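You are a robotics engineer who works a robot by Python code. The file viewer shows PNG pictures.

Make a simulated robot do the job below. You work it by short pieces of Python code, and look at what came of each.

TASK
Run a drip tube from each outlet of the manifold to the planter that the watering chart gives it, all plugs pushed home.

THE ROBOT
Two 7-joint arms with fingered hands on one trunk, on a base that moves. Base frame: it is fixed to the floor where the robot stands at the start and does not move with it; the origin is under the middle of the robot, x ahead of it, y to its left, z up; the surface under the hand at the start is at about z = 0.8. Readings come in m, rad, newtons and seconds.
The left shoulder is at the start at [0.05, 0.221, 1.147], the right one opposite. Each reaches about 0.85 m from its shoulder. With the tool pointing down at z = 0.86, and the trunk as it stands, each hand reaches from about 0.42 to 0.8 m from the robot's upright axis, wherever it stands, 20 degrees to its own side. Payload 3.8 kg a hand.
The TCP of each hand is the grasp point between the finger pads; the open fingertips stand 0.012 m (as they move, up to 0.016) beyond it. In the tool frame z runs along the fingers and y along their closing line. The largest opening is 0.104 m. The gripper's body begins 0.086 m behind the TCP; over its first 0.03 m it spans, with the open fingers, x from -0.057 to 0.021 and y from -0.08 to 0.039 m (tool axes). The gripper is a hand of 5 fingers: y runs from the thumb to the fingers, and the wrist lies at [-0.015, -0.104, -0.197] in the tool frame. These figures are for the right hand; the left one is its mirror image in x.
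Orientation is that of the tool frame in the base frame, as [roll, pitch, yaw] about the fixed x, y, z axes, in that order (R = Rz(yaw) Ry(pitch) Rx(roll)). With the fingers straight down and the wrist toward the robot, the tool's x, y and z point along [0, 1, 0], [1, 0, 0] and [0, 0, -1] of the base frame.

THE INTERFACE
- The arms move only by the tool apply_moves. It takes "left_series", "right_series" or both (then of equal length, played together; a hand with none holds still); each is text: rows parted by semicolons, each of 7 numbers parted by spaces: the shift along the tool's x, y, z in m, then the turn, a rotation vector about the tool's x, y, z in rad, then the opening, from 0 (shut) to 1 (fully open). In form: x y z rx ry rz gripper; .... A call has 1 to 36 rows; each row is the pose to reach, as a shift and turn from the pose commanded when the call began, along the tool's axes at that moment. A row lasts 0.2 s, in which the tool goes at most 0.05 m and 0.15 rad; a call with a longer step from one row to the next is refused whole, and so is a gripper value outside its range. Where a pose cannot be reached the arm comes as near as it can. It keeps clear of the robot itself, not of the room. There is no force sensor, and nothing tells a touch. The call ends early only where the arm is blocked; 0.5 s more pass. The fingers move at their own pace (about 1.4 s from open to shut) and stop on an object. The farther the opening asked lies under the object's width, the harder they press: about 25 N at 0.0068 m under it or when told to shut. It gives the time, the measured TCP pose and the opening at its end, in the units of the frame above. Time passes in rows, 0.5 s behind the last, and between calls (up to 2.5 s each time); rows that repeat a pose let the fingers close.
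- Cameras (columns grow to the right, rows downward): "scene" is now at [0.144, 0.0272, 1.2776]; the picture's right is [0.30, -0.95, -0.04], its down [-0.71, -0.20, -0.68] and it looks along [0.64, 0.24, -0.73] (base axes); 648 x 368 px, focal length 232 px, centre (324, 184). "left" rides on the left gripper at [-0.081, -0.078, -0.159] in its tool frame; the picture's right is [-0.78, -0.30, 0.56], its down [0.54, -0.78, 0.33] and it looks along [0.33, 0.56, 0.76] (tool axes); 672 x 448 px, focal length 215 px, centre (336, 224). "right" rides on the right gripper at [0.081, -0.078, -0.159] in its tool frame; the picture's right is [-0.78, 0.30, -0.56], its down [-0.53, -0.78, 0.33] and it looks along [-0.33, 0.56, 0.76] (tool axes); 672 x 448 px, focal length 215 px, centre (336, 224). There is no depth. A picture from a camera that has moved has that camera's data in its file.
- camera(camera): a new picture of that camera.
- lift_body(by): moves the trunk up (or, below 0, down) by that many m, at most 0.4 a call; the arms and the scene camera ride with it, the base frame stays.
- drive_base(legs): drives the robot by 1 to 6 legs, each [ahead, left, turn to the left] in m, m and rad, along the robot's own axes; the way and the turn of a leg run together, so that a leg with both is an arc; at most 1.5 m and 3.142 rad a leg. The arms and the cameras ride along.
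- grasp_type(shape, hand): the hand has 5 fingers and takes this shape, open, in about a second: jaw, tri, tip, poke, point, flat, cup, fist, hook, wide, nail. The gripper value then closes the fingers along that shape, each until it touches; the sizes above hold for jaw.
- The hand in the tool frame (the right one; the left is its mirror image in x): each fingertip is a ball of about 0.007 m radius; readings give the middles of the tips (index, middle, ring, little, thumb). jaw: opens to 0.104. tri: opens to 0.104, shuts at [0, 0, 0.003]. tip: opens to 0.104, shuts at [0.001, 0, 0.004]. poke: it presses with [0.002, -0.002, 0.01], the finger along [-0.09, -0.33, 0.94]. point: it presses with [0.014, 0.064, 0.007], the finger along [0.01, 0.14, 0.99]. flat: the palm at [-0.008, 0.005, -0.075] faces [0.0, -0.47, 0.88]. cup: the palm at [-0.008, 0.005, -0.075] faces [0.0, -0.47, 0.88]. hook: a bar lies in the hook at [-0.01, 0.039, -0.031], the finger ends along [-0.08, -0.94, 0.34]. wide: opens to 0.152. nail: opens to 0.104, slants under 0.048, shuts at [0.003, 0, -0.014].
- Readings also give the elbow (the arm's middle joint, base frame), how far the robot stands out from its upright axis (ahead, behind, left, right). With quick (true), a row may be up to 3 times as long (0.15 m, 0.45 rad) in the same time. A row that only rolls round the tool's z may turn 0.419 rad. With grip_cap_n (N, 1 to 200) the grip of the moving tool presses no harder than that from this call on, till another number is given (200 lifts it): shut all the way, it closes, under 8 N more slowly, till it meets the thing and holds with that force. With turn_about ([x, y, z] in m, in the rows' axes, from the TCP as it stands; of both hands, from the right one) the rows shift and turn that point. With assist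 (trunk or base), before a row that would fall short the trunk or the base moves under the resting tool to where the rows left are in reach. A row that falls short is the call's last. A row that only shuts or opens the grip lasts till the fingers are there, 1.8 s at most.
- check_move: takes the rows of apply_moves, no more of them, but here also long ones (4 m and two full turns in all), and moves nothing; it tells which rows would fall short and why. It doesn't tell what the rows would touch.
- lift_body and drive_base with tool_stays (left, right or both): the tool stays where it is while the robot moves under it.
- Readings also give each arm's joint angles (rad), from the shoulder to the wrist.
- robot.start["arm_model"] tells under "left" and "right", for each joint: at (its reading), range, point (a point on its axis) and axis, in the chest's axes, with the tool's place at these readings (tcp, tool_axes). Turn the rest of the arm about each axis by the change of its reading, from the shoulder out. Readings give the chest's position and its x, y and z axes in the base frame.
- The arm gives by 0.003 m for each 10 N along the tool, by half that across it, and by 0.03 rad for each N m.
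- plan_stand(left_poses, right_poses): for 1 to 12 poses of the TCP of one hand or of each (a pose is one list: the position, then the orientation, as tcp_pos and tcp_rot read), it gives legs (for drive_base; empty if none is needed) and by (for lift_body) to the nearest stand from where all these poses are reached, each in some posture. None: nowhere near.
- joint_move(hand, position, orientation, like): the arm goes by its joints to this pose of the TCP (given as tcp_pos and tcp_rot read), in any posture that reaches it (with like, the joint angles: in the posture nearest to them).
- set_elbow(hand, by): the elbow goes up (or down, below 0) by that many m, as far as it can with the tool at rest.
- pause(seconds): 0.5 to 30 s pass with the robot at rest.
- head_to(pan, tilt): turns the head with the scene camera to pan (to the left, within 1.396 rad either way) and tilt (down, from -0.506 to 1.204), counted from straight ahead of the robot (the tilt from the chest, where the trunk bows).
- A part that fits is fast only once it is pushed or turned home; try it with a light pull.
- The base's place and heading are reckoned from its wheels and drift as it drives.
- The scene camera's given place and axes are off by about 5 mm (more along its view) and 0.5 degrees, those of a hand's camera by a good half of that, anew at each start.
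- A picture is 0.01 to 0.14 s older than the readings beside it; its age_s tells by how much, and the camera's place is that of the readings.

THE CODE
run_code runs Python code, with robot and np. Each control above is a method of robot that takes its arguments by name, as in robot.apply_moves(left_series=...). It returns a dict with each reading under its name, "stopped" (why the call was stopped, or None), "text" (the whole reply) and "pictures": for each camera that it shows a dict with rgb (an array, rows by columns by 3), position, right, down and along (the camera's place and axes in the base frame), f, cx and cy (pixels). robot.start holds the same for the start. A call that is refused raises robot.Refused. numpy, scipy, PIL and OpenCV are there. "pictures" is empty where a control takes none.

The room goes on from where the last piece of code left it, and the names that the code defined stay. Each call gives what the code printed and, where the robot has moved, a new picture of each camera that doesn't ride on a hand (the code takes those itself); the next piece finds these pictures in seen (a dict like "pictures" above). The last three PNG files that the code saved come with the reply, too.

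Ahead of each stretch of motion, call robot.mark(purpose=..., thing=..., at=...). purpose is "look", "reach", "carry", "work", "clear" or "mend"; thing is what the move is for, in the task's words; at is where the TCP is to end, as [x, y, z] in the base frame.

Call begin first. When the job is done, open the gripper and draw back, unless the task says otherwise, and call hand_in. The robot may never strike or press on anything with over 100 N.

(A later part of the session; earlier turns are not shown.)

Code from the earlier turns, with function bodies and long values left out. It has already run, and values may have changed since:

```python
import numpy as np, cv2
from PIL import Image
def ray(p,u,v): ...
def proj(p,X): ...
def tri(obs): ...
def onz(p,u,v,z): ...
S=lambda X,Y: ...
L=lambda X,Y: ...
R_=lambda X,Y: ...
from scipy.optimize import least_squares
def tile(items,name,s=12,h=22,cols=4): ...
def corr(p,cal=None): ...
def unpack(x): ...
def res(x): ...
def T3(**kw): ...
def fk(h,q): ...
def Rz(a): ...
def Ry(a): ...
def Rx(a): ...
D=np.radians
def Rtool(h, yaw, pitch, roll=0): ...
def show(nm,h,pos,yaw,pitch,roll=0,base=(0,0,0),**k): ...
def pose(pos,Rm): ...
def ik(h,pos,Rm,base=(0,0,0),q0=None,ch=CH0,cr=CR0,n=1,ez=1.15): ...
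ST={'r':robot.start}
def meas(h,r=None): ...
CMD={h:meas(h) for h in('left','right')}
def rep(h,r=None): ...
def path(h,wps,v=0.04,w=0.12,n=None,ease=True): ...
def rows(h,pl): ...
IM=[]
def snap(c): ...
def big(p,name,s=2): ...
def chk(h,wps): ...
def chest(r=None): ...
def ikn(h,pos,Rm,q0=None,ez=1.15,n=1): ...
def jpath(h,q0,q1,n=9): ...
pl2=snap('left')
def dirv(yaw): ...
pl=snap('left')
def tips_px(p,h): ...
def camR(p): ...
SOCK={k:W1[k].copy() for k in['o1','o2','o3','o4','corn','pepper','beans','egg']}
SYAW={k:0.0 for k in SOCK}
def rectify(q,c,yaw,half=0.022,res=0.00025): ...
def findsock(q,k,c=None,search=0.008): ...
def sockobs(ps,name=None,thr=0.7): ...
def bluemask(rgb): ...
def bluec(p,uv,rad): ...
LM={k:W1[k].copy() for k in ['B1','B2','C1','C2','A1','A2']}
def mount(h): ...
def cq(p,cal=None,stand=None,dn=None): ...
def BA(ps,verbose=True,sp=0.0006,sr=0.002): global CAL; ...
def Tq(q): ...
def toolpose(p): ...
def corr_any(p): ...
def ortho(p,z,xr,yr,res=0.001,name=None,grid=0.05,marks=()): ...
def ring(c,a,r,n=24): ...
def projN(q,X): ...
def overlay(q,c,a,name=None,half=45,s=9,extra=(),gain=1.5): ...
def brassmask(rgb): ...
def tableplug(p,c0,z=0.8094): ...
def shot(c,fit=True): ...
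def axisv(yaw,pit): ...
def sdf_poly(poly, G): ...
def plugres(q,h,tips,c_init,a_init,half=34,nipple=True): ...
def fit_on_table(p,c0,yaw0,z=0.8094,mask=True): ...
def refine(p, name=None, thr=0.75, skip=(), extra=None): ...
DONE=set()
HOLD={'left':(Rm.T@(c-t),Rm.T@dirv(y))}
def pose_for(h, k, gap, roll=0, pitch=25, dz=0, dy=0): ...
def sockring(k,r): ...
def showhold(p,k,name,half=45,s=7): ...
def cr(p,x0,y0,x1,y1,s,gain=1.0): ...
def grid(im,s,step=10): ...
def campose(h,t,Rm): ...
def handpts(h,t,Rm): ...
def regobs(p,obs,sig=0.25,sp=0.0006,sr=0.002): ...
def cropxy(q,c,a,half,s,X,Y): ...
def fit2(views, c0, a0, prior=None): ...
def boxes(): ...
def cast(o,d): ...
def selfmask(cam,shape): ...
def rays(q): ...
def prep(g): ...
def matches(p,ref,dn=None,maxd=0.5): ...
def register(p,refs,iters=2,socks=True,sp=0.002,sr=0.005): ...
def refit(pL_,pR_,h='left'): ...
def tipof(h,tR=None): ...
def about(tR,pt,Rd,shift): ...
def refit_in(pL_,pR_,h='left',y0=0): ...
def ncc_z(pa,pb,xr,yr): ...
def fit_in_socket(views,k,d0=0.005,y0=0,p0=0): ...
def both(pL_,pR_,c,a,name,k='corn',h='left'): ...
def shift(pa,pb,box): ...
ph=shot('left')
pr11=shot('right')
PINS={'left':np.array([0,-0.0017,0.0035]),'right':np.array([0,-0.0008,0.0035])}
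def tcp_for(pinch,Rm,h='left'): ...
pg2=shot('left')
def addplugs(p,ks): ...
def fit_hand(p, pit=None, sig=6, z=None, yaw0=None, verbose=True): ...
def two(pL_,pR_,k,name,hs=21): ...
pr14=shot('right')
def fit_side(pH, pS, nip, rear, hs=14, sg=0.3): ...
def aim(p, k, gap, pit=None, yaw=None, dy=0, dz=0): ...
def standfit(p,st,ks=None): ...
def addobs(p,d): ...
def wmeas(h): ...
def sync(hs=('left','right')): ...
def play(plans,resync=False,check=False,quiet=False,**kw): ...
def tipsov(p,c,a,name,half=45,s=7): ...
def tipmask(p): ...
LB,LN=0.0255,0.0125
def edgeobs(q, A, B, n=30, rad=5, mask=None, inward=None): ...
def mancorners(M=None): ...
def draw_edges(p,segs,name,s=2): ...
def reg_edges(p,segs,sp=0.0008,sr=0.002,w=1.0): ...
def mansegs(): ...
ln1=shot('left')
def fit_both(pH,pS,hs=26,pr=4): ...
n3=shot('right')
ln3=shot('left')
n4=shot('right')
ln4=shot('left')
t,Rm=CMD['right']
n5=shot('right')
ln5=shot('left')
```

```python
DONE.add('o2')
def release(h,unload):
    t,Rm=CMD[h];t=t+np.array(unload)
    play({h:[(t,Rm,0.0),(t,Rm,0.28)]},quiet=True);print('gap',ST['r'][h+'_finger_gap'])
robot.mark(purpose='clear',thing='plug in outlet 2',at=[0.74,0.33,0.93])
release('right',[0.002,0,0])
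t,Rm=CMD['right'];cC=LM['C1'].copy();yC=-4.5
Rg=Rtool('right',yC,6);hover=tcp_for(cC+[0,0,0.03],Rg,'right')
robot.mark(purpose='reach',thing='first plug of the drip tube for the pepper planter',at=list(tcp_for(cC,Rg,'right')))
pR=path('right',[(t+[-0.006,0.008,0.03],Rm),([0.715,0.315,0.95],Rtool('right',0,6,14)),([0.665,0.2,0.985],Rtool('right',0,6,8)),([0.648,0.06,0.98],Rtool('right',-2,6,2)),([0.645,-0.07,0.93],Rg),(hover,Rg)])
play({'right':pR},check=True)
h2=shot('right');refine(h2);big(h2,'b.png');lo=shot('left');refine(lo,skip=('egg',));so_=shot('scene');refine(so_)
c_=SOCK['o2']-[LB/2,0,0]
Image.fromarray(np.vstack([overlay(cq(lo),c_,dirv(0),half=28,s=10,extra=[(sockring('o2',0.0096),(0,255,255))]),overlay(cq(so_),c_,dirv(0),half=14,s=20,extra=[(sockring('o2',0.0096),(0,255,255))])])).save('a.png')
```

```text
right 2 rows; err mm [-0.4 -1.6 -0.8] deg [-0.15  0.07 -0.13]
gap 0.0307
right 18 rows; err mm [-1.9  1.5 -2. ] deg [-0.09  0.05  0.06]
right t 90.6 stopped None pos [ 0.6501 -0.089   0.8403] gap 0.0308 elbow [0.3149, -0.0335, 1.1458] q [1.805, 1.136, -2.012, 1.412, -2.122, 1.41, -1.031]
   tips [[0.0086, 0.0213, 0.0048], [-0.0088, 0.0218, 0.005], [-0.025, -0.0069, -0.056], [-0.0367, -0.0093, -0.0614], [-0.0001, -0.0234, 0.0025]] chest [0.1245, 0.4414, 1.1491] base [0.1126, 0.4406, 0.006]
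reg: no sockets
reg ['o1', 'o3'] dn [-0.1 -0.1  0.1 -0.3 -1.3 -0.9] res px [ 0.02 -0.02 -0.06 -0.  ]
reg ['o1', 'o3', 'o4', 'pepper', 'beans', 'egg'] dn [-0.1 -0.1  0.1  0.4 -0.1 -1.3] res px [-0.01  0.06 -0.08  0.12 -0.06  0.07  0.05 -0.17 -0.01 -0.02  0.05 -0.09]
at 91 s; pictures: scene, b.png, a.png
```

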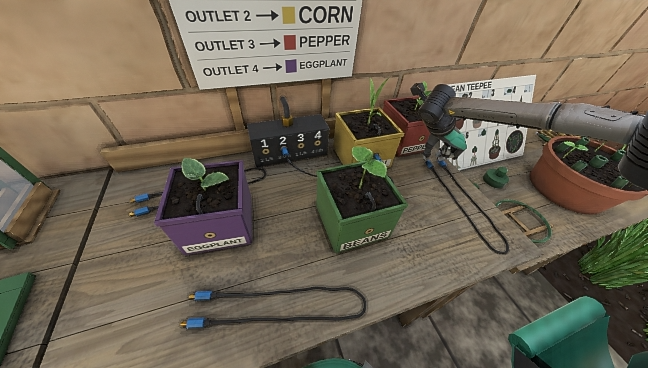

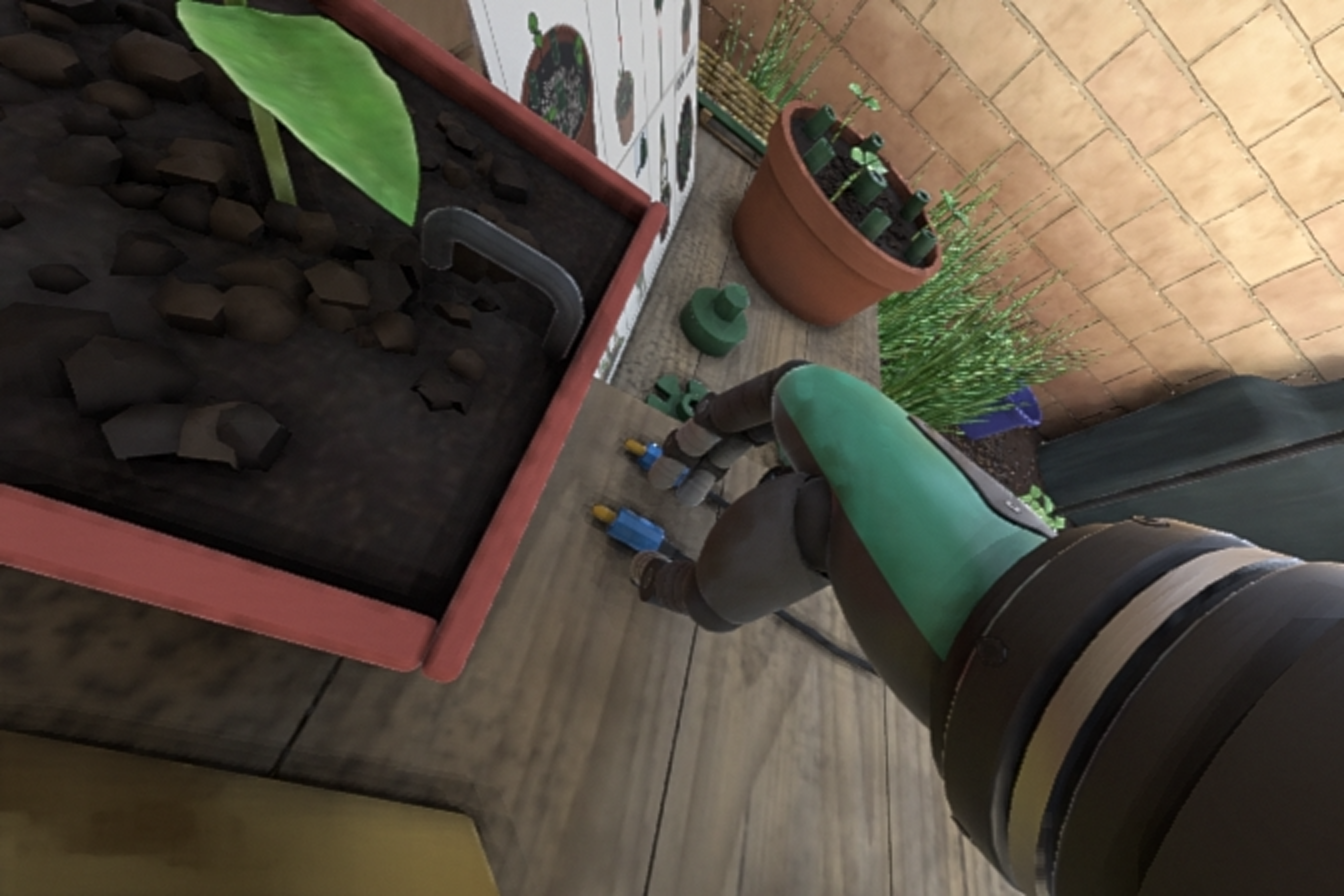

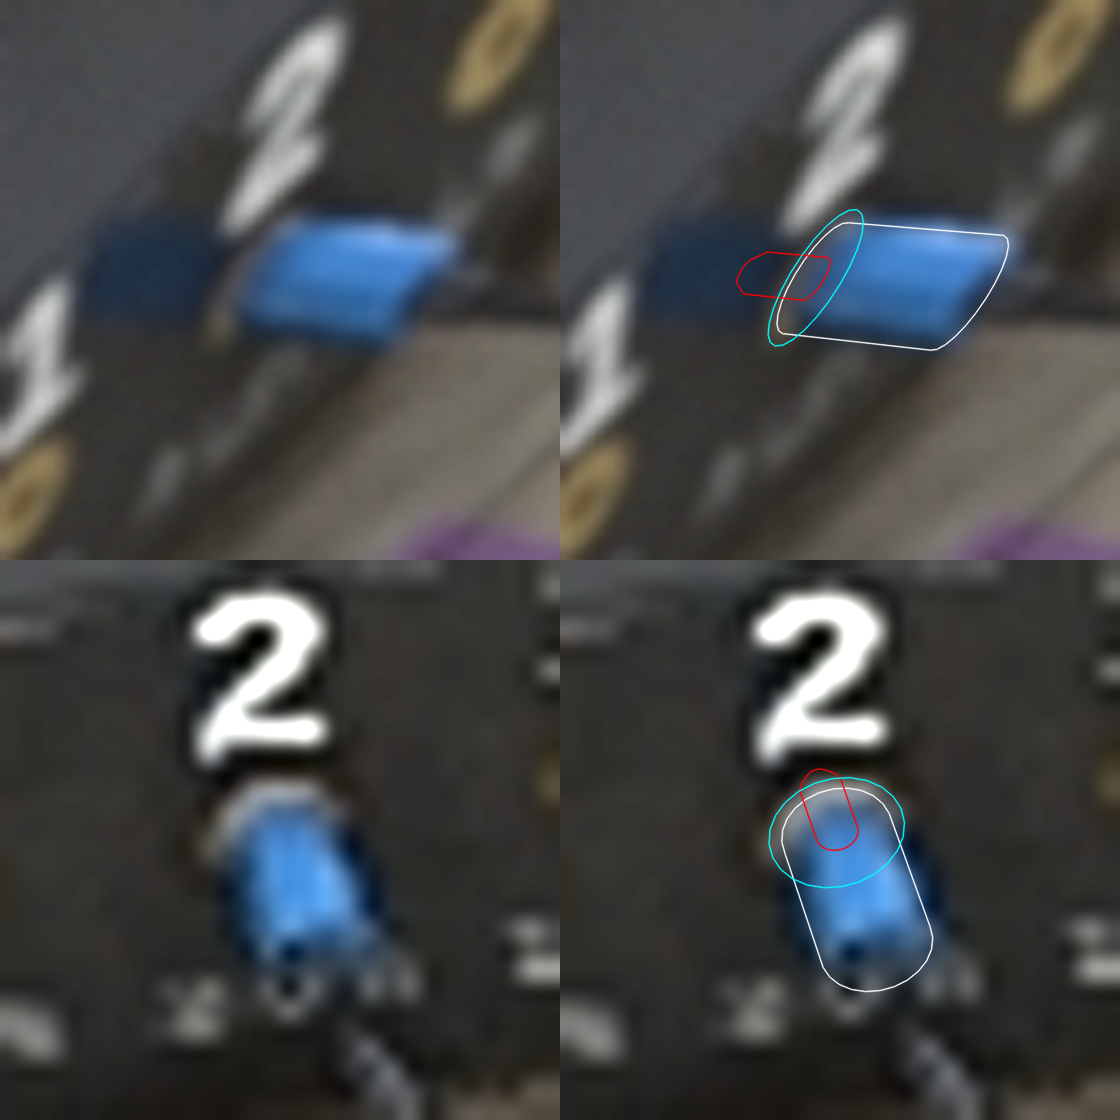

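```python
print('corn');cc,aa,d=fit_in_socket([(cq(ph),'left',[],26),(cq(pr11),'right',[],18),(cq(pr14),'right',[],18)],'corn',d0=0.012)
print('o2');cc2,aa2,d=fit_in_socket([(cq(lo),'left',[],16),(cq(so_),'scene',[],9)],'o2',d0=0.012)
c_=SOCK['corn']-[LB/2,0,0];ex=[(sockring('corn',0.0096),(0,255,255))]
Image.fromarray(np.vstack([overlay(cq(ph),c_,dirv(0),half=28,s=10,extra=ex),overlay(cq(pr11),c_,dirv(0),half=14,s=20,extra=ex,gain=1.1)])).save('a.png')
PL={'half':0.0705,'z':0.9246,'off':0.068,'inner':0.0625}
def rimsegs(k,half=None,z=None,off=None):
    half=half or PL['half'];z=z or PL['z'];c=SOCK[k]+dirv(SYAW[k])*(off or PL['off']);c[2]=z
    C=[c+Rz(D(SYAW[k]))@[a*half,b*half,0] for a,b in[(-1,-1),(1,-1),(1,1),(-1,1)]];return [(C[i],C[(i+1)%4]) for i in range(4)]
h2['dn']=np.zeros(6)
draw_edges(h2,rimsegs('pepper')+rimsegs('pepper',PL['inner']),'b.png');draw_edges(ph,rimsegs('pepper')+rimsegs('pepper',PL['inner'])+rimsegs('corn'),'c.png')
```

```text
corn
depth mm 11.6 yaw 18.2 pitch -12.7 cost 34.5
o2
depth mm 10.4 yaw 0.7 pitch -4.8 cost 13.0
at 91 s; pictures: a.png, b.png, c.png
```

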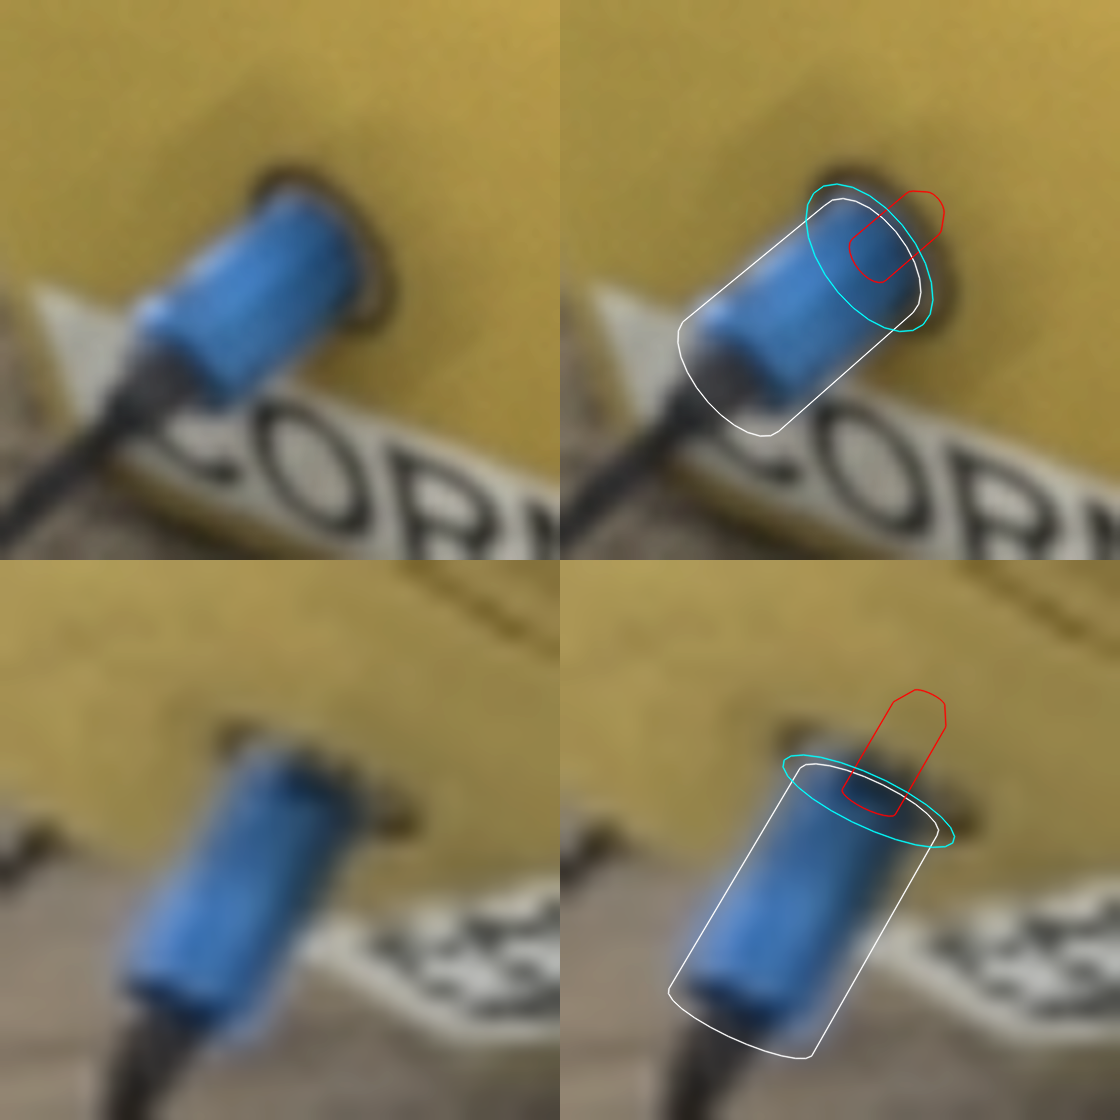

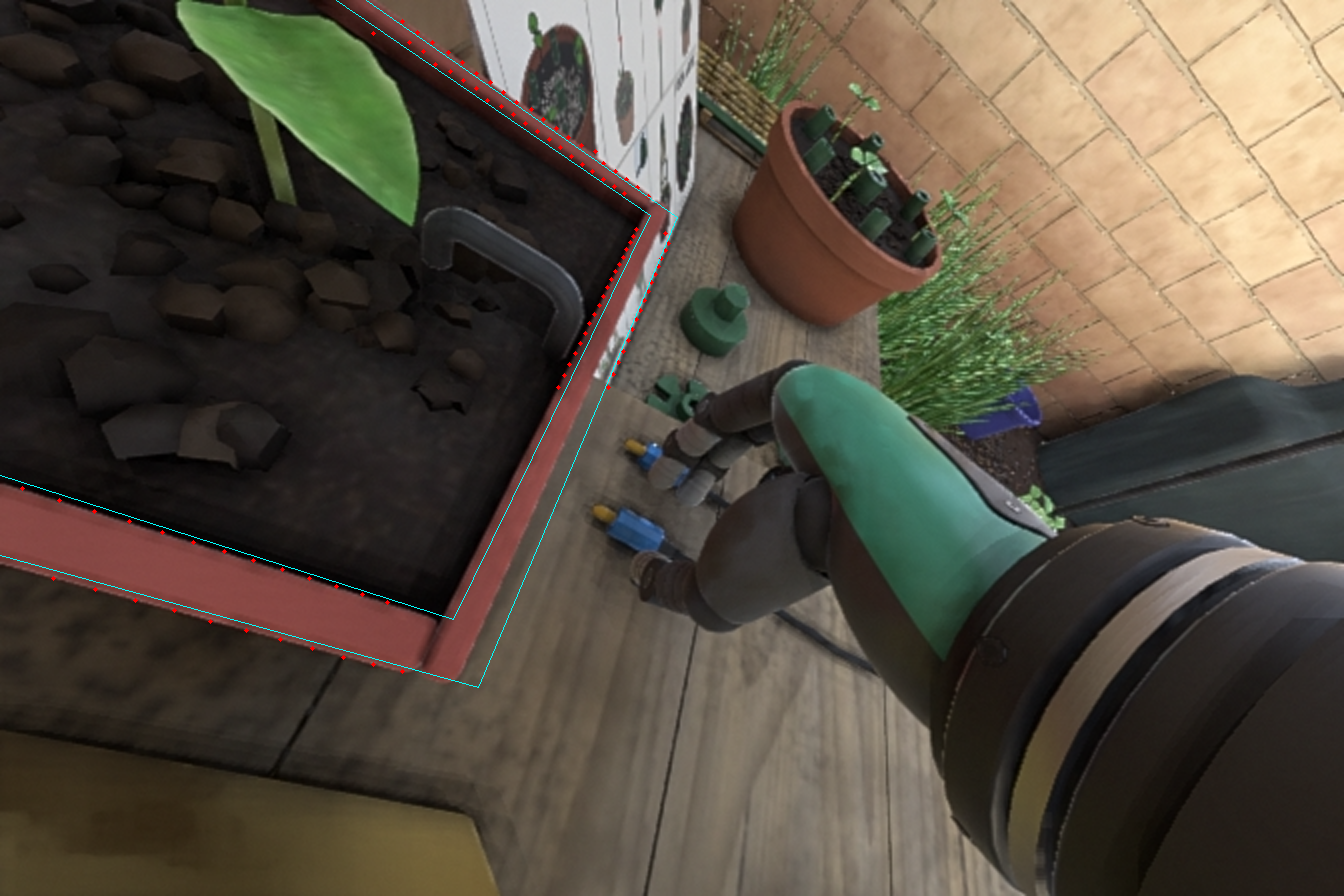

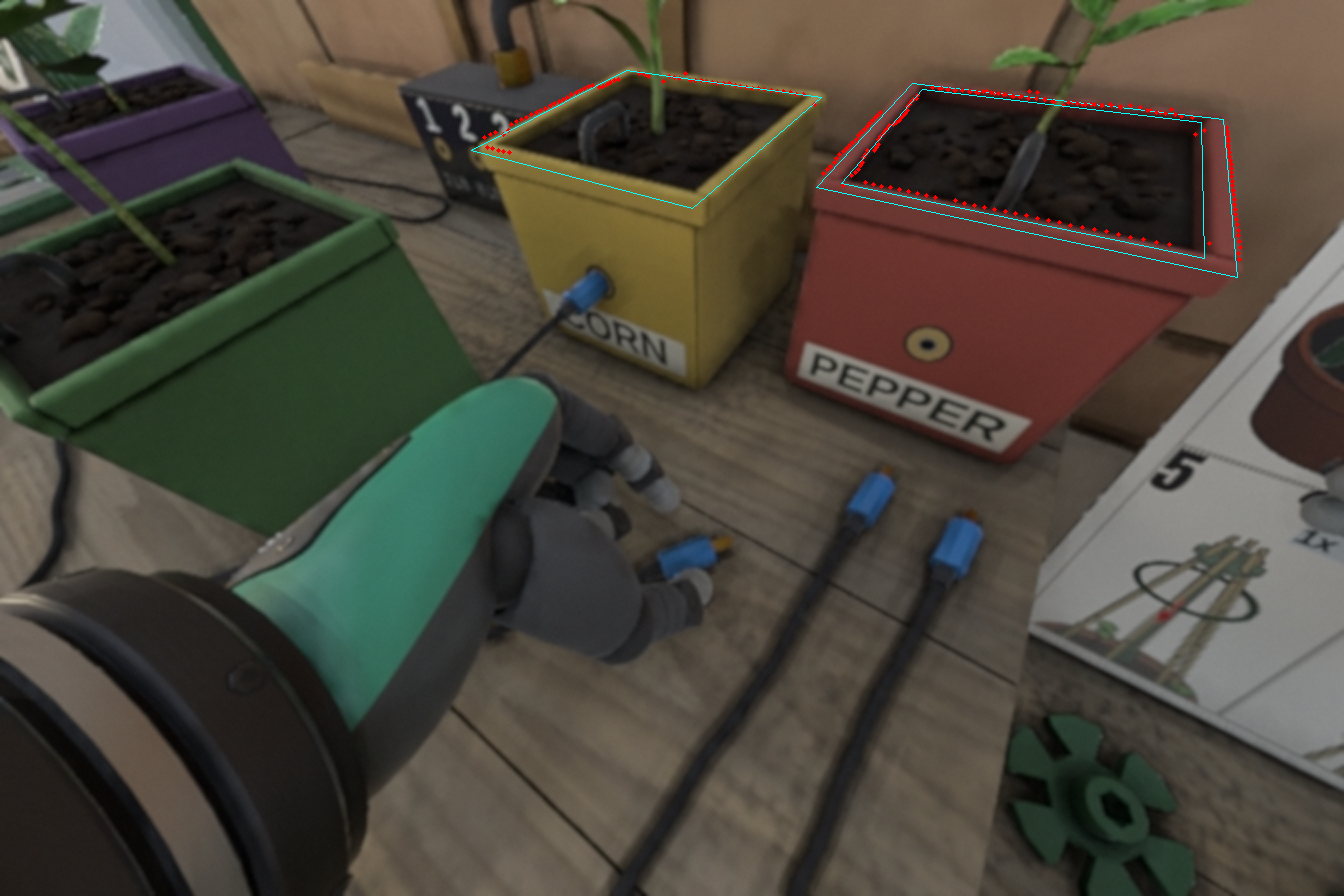

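```python
PLp=np.array([0.071,0.0705,0.0625,0.9246])  # centre offset behind the ring, outer half, inner half, top z
def rim_all(k,Pp=None,yaw=None):
    off,ho,hi,z=PLp if Pp is None else Pp;yaw=SYAW[k] if yaw is None else yaw
    c=SOCK[k]+dirv(yaw)*off;c[2]=z;out=[]
    for hf in(ho,hi):
        C=[c+Rz(D(yaw))@[a*hf,b*hf,0] for a,b in[(-1,-1),(1,-1),(1,1),(-1,1)]];out+=[(C[i],C[(i+1)%4]) for i in range(4)]
    return out,c
def rim_sel(k,q):
    S_,c=rim_all(k);sel=[]
    for i,(A,B) in enumerate(S_):
        n=(A+B)/2-c;n/=np.linalg.norm(n);s=(q['position']-A)@n
        if (i<4 and s<0) or (i>=4 and s>0.002):sel.append(i)
    return sel
def rimsegs(k,p):
    S_,c=rim_all(k);return [S_[i] for i in rim_sel(k,cq(p))]
SOCK['corn']=SOCK['corn']+[0.0025,0,0]
vs=[ph,pl,pl2,pr14,pr11,IM[1],h2];yw=0.0
for it in range(4):
    S_,c=rim_all('pepper');E=[]
    for p in vs:
        for i in rim_sel('pepper',cq(p)):
            A,B=S_[i]
            for x,nr,u in edgeobs(cq(p),A,B,rad=5 if it<2 else 3,mask=selfmask(p['cam'],(448,672))):E.append((p,i,np.linalg.norm(x-A)/np.linalg.norm(B-A),nr,u))
    def f(x):
        S_,c=rim_all('pepper',x[:4],x[4]*1000);Qs={id(p):cq(p,dn=x[5:] if p is h2 else None) for p in vs}
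        return np.r_[[(proj(Qs[id(p)],S_[i][0]+(S_[i][1]-S_[i][0])*s)-u)@nr for p,i,s,nr,u in E],x[5:]/np.array([.0008]*3+[.002]*3)]
    so=least_squares(f,np.r_[PLp,SYAW['pepper']/1000,h2['dn']],x_scale=0.001,loss='cauchy');PLp=so.x[:4];SYAW['pepper']=so.x[4]*1000;h2['dn']=so.x[5:]
print(PLp.round(4),SYAW['pepper'],(h2['dn']*1000).round(1),np.median(abs(so.fun[:len(E)])),len(E))
draw_edges(h2,rimsegs('pepper',h2),'b.png')
cC,yC,cost=fit_on_table(h2,cC,yC,z=0.8088);print(cC,yC,cost,LM['C1']);tipsov(h2,cC,dirv(yC),'a.png');
```

```text
[0.0684 0.072  0.0591 0.9248] 0.45490488239269444 [ 4.3  2.4  0.3  0.1  0.1 -3.9] 0.35083731843792687 599
[ 0.64450078 -0.09487653  0.8088    ] -5.933868407968075 17.430066062386754 [ 0.64951338 -0.09571734  0.80897406]
crop origin [267 217]
at 91 s; pictures: b.png, a.png
```

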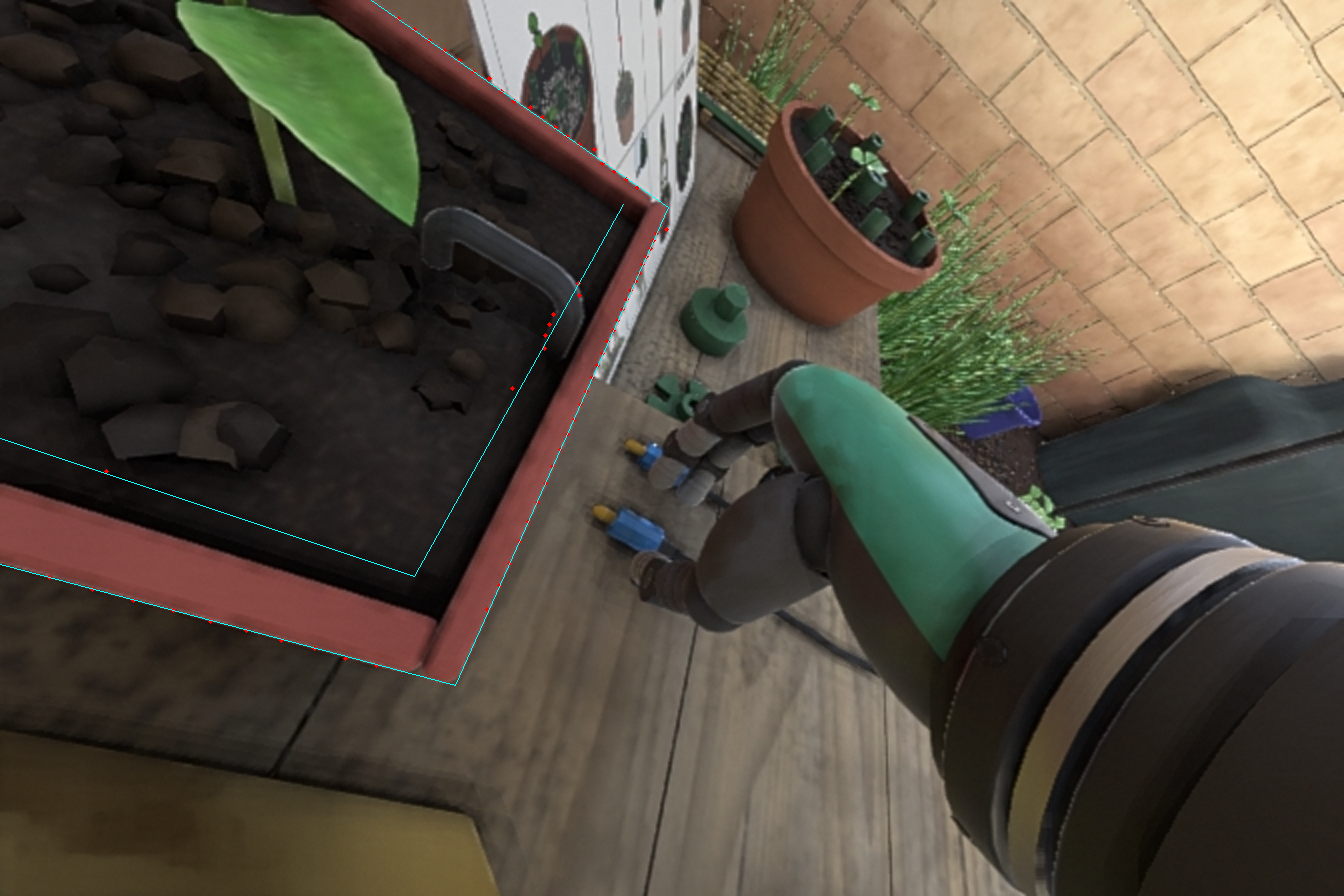

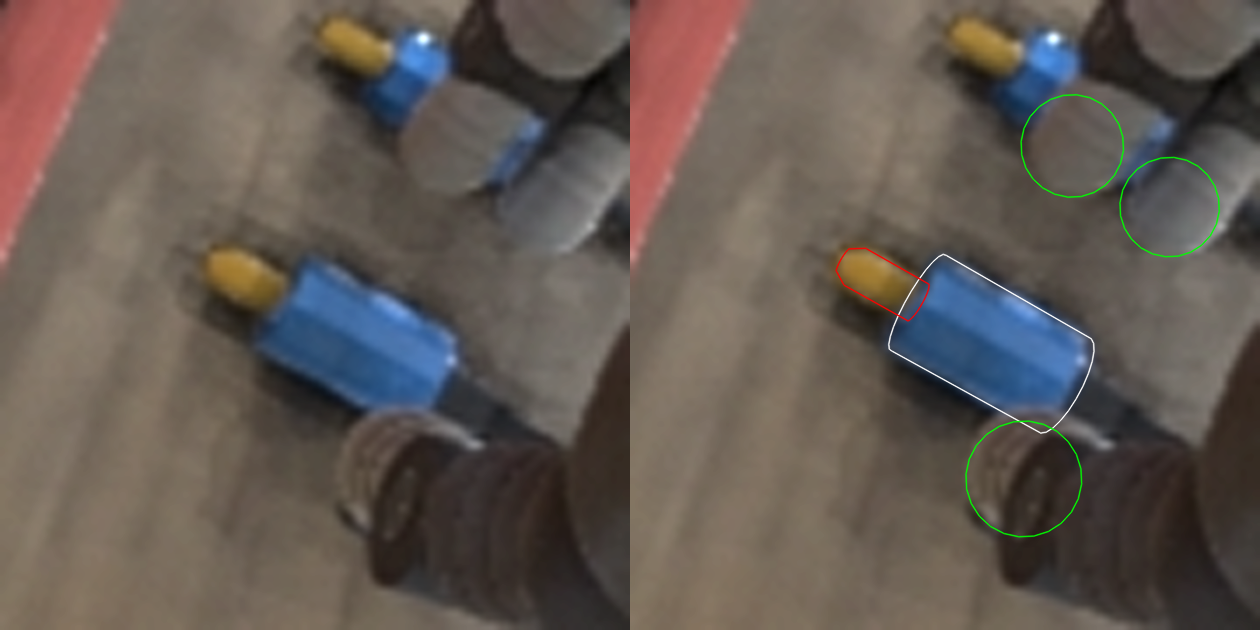

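```python
cs=[fit_on_table(p,LM['C1'],-5,z=0.8088,mask=False) for p in(pl,ph,pg2)];print(cs)
C1ref=np.mean([c[0] for c in cs],0)
uC=proj(cq(h2),cC)
PLp=np.array([0.0,0.140,0.0715,0.9248,0.005,0.064])  # front outer, back outer, half width, top z, front inner, inner half width
def rim_all(k,Pp=None,yaw=None):
    xf,xb,hy,z,xi,hi=PLp if Pp is None else Pp;yaw=SYAW[k] if yaw is None else yaw
    o=SOCK[k].copy();o[2]=z;B=Rz(D(yaw));out=[]
    for a,b,w in[(xf,xb,hy),(xi,xb-0.0075,hi)]:
        C=[o+B@[x,y,0] for x,y in[(a,-w),(b,-w),(b,w),(a,w)]];out+=[(C[i],C[(i+1)%4]) for i in range(4)]
    return out,o+B@[0.07,0,0]
h2['dn']=np.zeros(6);SYAW['pepper']=0.0
for it in range(4):
    S_,c=rim_all('pepper');E=[]
    for p in vs:
        for i in rim_sel('pepper',cq(p)):
            if i==5:continue
            A,B=S_[i]
            for x,nr,u in edgeobs(cq(p),A,B,rad=(9 if p is h2 else 3) if it<2 else 3,mask=selfmask(p['cam'],(448,672))):E.append((p,i,np.linalg.norm(x-A)/np.linalg.norm(B-A),nr,u))
    def f(x):
        S_,c=rim_all('pepper',x[:6],x[6]*1000);Qs={id(p):cq(p,dn=x[7:] if p is h2 else None) for p in vs}
        return np.r_[[(proj(Qs[id(p)],S_[i][0]+(S_[i][1]-S_[i][0])*s)-u)@nr for p,i,s,nr,u in E],x[7:]/np.array([.0008]*3+[.002]*3),(proj(Qs[id(h2)],C1ref)-uC)/0.6]
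    so=least_squares(f,np.r_[PLp,SYAW['pepper']/1000,h2['dn']],x_scale=0.001,loss='soft_l1',f_scale=0.5);PLp=so.x[:6];SYAW['pepper']=so.x[6]*1000;h2['dn']=so.x[7:]
print(PLp.round(4),SYAW['pepper'],(h2['dn']*1000).round(1),np.median(abs(so.fun[:len(E)])),len(E),so.fun[-2:])
draw_edges(h2,rimsegs('pepper',h2),'b.png');draw_edges(ph,rimsegs('pepper',ph),'c.png')
cC,yC,cost=fit_on_table(h2,cC+[0.003,0,0],yC,z=0.8088);print(cC,yC,cost)
```

```text
[(array([ 0.65014072, -0.09575067,  0.8088    ]), np.float64(-5.355760119191226), np.float64(21.31670193257753)), (array([ 0.65062566, -0.09565525,  0.8088    ]), np.float64(-5.2447883772275565), np.float64(70.17669882110846)), (array([ 0.64943647, -0.09571128,  0.8088    ]), np.float64(-5.2854952542111615), np.float64(54.130890092527686))]
[0.0017 0.1361 0.0717 0.9253 0.0084 0.0607] 0.47580728324486143 [-0.  -1.7  1.7  0.1 -0.5 -2.8] 0.30957342632040735 605 [-0.36209374  2.49418277]
[ 0.6502249 -0.0972142  0.8088   ] -6.116742705100201 17.831928878308005
at 91 s; pictures: b.png, c.png
```

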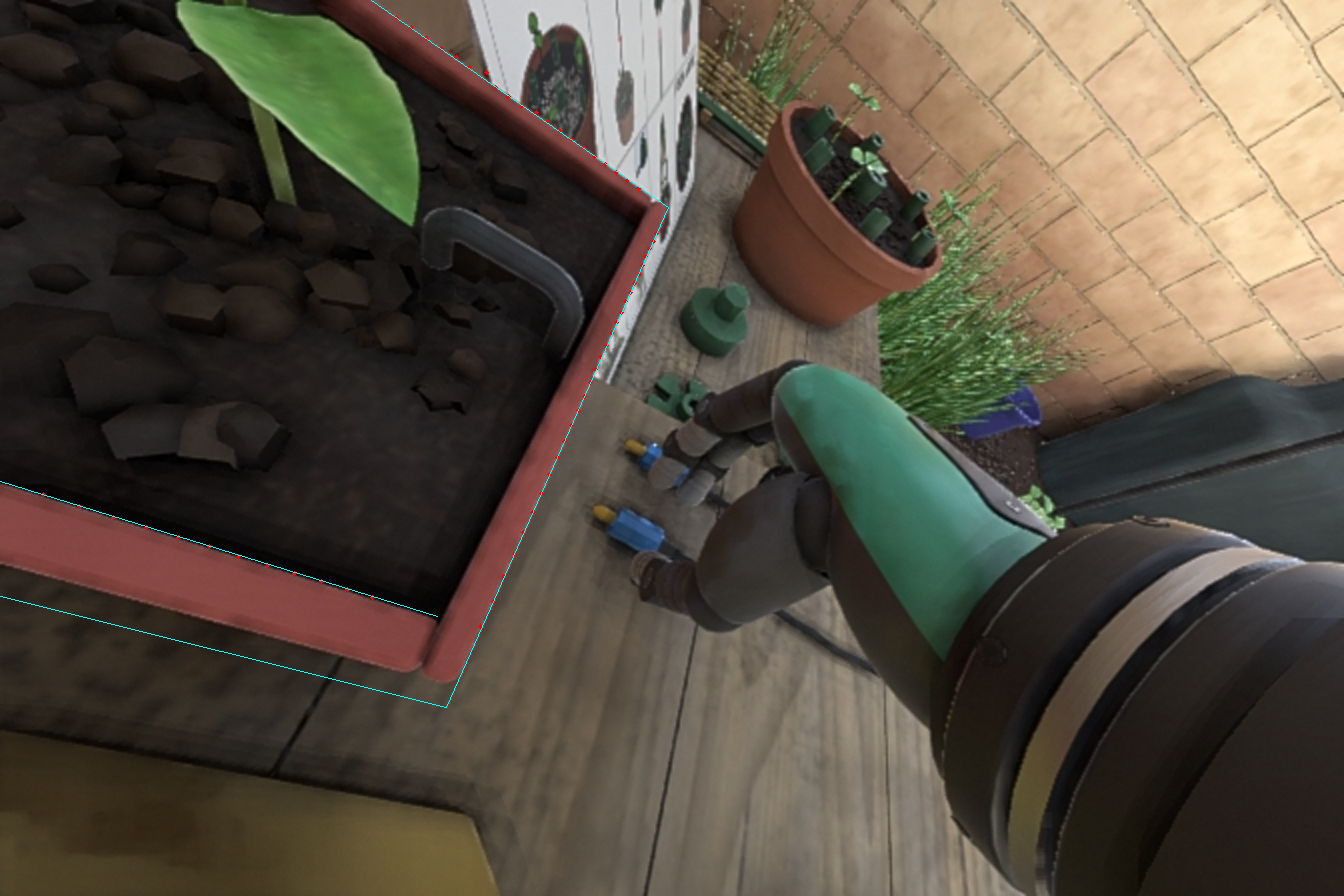

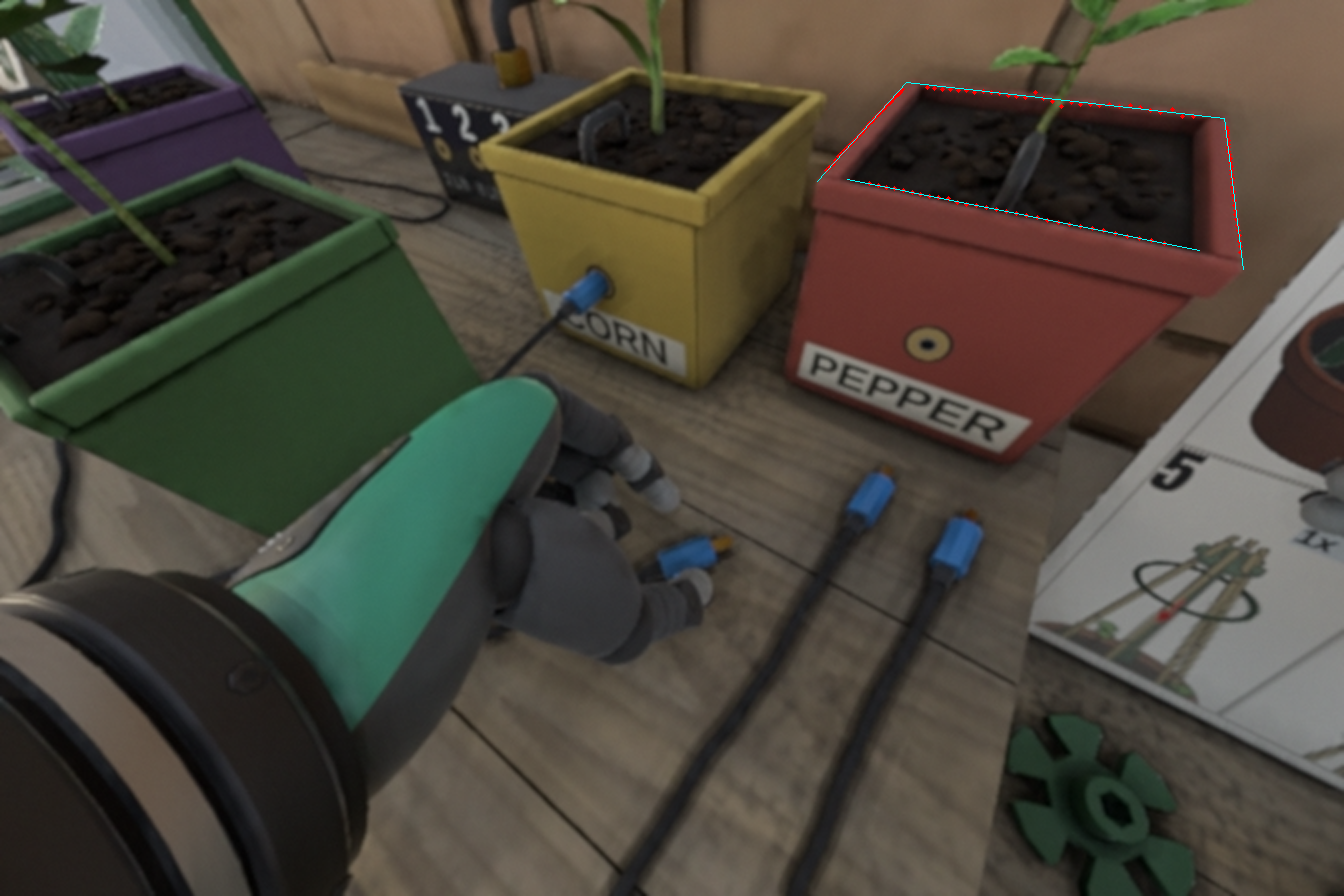

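```python
PLp=np.array([0.0017,0.138,0.0717,0.9248,0.0075,0.0638]);h2['dn']=np.zeros(6);SYAW['pepper']=0.3
def rim_sel(k,q):
    S_,c=rim_all(k);sel=[]
    for i,(A,B) in enumerate(S_[:4]):
        n=(A+B)/2-c;n/=np.linalg.norm(n)
        if (q['position']-A)@n<0.006:sel.append(i)
    return sel
for it in range(4):
    S_,c=rim_all('pepper');E=[]
    for p in vs:
        for i in rim_sel('pepper',cq(p)):
            A,B=S_[i]
            for x,nr,u in edgeobs(cq(p),A,B,rad=(7 if p is h2 else 3) if it<2 else 3,mask=selfmask(p['cam'],(448,672))):E.append((p,i,np.linalg.norm(x-A)/np.linalg.norm(B-A),nr,u))
    def f(x):
        S_,c=rim_all('pepper',np.r_[x[:4],PLp[4:]],x[4]*1000);Qs={id(p):cq(p,dn=x[5:] if p is h2 else None) for p in vs}
        return np.r_[[(proj(Qs[id(p)],S_[i][0]+(S_[i][1]-S_[i][0])*s)-u)@nr for p,i,s,nr,u in E],x[5:]/np.array([.0008]*3+[.002]*3),(proj(Qs[id(h2)],C1ref)-uC)/0.6]
    so=least_squares(f,np.r_[PLp[:4],SYAW['pepper']/1000,h2['dn']],x_scale=0.001,loss='soft_l1',f_scale=0.5);PLp[:4]=so.x[:4];SYAW['pepper']=so.x[4]*1000;h2['dn']=so.x[5:]
print(PLp.round(4),SYAW['pepper'],(h2['dn']*1000).round(1),np.median(abs(so.fun[:len(E)])),len(E),so.fun[-2:])
draw_edges(h2,rimsegs('pepper',h2),'b.png')
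cC,yC,cost=fit_on_table(h2,cC,yC,z=0.8088);print(cC,yC,cost)
```

```text
[0.0017 0.1368 0.0717 0.9252 0.0075 0.0638] 0.46893406450459724 [-0.1  0.1 -1.1  1.1 -0.3 -3. ] 0.32794654706285586 388 [ 0.03236119 -0.95692044]
[ 0.64990577 -0.09512723  0.8088    ] -5.977140098631277 17.430051072564755
at 91 s; pictures: b.png
```

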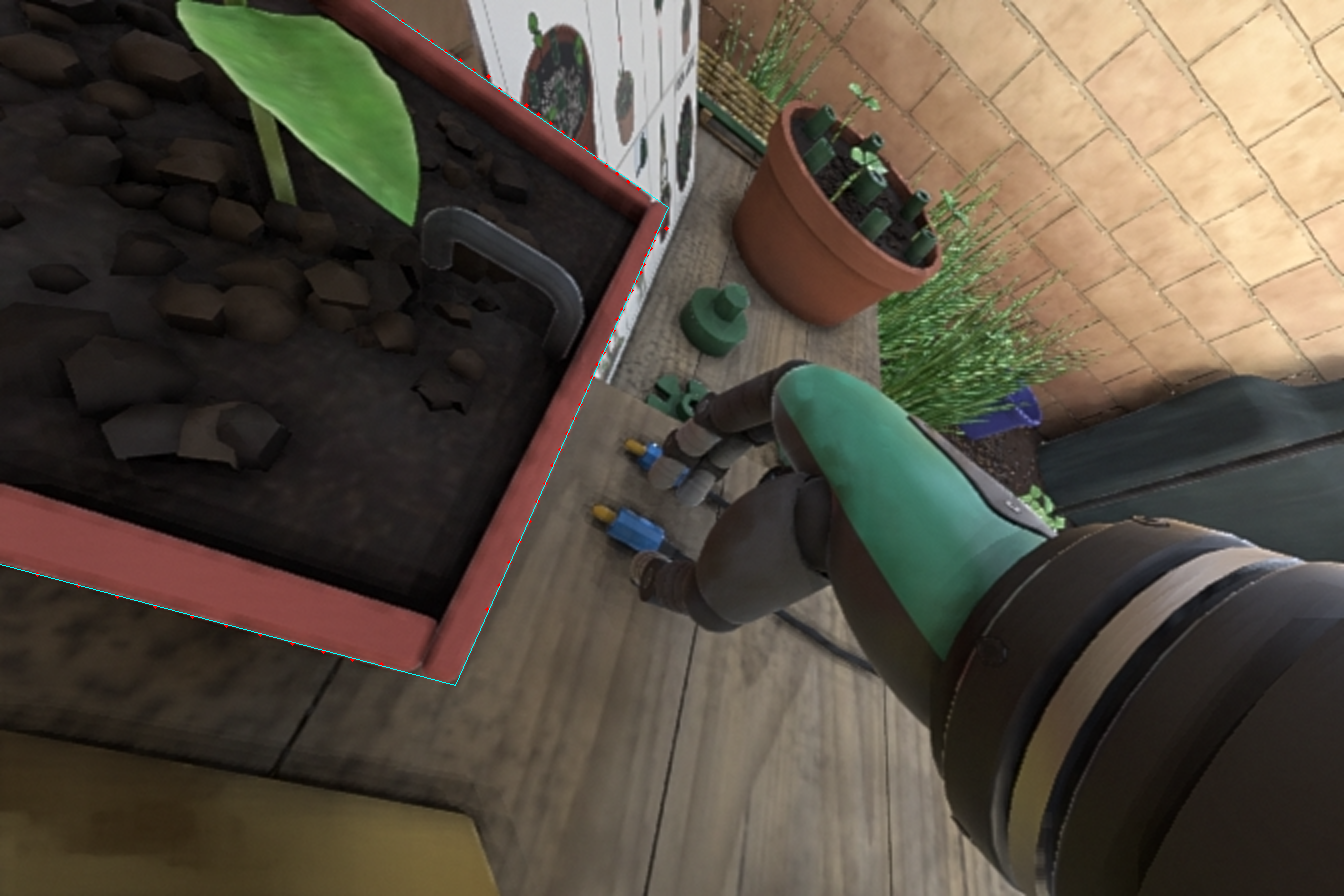

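```python
def grasp(hp,c,y,theta=6,back=0.0012):
    CMD['right']=toolpose(hp)
    Rg=Rtool('right',y,theta);pin=c-back*dirv(y);pin[2]=0.8095
    pR=path('right',[(tcp_for(pin+[0,0,0.018],Rg,'right'),Rg),(tcp_for(pin,Rg,'right'),Rg)],v=0.011)
    pR+=[(pR[-1][0],Rg,0.0)]
    play({'right':pR},check=True);return shot('right')
def takehold(g,c,y,name='a.png'):
    c,y,cost=fit_on_table(g,c,y,z=0.8088);t,Rm=toolpose(g);HOLD['right']=(Rm.T@(c-t),Rm.T@dirv(y));print(c.round(4),round(y,1),round(cost,1),[x.round(4) for x in HOLD['right']])
    tp=np.array(g['st']['right_fingertips']);print('tips z',[(t+Rm@tp[i])[2].round(4) for i in(0,1,4)]);CMD['right']=(t,Rm)
    tipsov(g,c,dirv(y),name)
g2=grasp(h2,cC,yC);g2['dn']=h2['dn'].copy();reg_edges(g2,rimsegs('pepper',g2));takehold(g2,cC,yC);draw_edges(g2,rimsegs('pepper',g2),'b.png')
```

```text
right 6 rows; err mm [-0.5 -4.3  1. ] deg [ 0.35  0.24 -0.08]
right t 93.6 stopped None pos [ 0.6507 -0.0941  0.8138] gap 0.0077 elbow [0.3244, -0.027, 1.1382] q [1.742, 1.096, -2.014, 1.337, -2.103, 1.365, -1.007]
   tips [[0.0085, 0.0084, 0.0032], [-0.0096, 0.0103, 0.0024], [-0.0246, -0.0068, -0.0596], [-0.0368, -0.0084, -0.0658], [0.0012, -0.0119, 0.002]] chest [0.1242, 0.4419, 1.1491] base [0.1126, 0.4407, 0.006]
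edges 37 med 0.16 dn [-0.6 -0.6 -0.3  0.7 -0.5 -3.3]
[ 0.649  -0.0971  0.8088] -6.7 18.3 [array([-0.0014, -0.0016,  0.0061]), array([0.9951, 0.0137, 0.0978])]
tips z [np.float64(0.8126), np.float64(0.8116), np.float64(0.8131)]
crop origin [277 215]
at 94 s; pictures: scene, a.png, b.png
```

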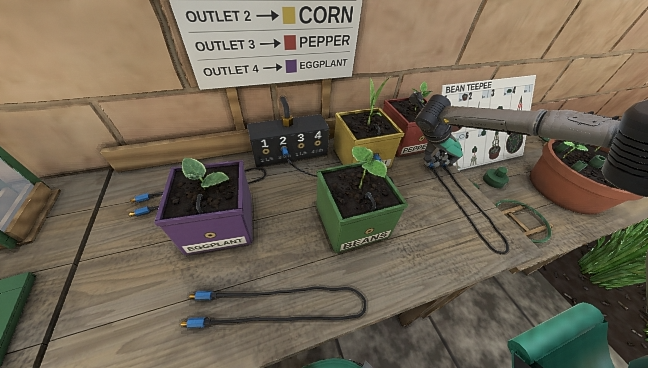

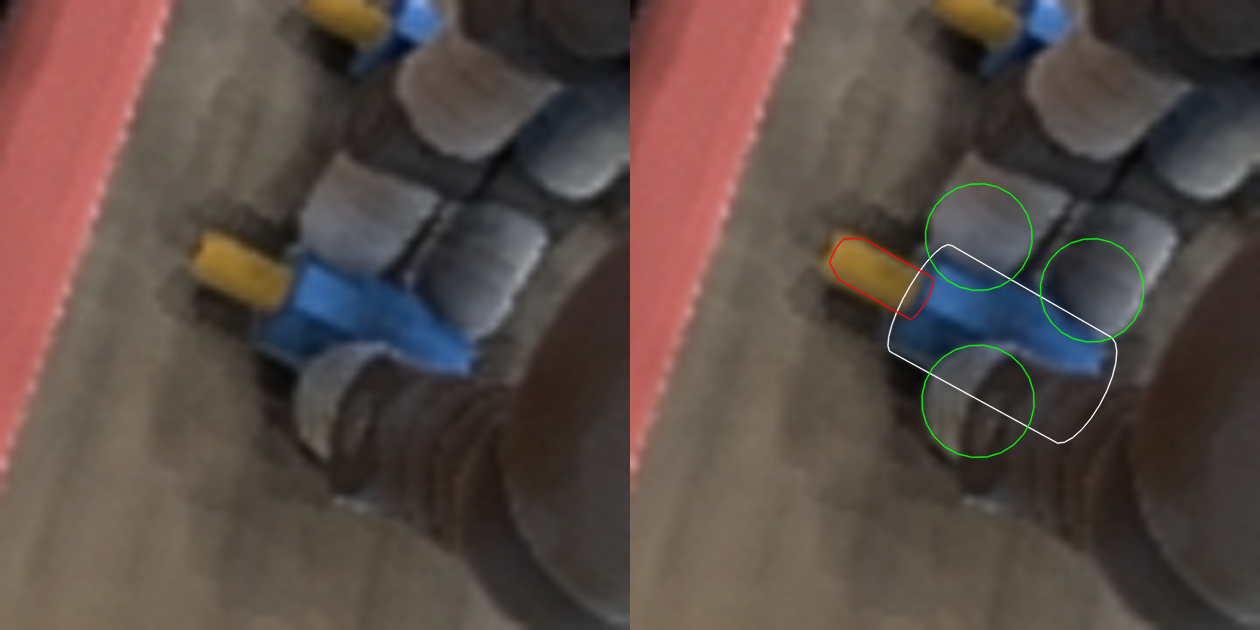

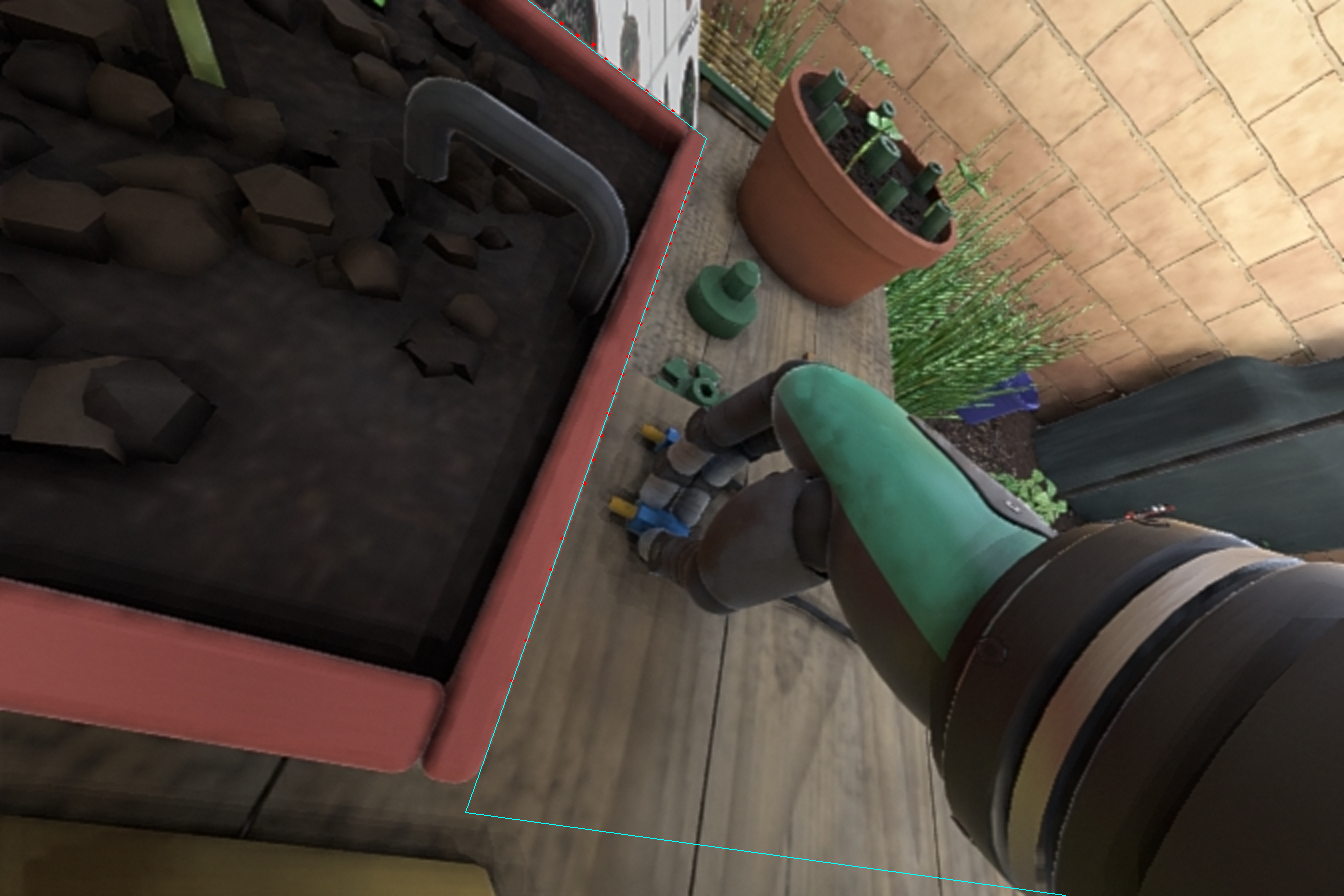

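```python
big(g2,'a.png');big(h2,'b.png')
sc=shot('scene');big(sc,'c.png')
print(g2['dn']*1000,h2['dn']*1000)
print(toolpose(g2),wmeas('right'))
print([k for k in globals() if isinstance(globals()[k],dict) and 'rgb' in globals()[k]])
print(PINS)
```

```text
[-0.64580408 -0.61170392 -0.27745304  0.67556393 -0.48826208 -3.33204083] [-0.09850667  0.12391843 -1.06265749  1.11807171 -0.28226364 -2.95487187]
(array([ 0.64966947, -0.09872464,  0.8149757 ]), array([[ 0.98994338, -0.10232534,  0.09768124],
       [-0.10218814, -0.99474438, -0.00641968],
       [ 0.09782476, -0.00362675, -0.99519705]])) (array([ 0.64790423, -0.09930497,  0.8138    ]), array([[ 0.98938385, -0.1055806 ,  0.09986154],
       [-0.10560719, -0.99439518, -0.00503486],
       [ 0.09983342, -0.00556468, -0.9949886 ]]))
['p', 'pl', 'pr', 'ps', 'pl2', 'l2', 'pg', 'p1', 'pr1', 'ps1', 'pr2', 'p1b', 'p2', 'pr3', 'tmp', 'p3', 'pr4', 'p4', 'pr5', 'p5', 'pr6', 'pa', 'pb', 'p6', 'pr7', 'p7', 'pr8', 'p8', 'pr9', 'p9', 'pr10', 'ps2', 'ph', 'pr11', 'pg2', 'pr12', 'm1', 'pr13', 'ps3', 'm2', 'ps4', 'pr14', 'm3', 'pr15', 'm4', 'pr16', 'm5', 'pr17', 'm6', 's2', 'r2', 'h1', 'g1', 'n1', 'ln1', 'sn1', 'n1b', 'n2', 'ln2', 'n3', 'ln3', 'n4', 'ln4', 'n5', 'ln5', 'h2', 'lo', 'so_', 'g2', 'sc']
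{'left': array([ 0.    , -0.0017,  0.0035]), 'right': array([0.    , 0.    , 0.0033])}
at 94 s; pictures: a.png, b.png, c.png
```

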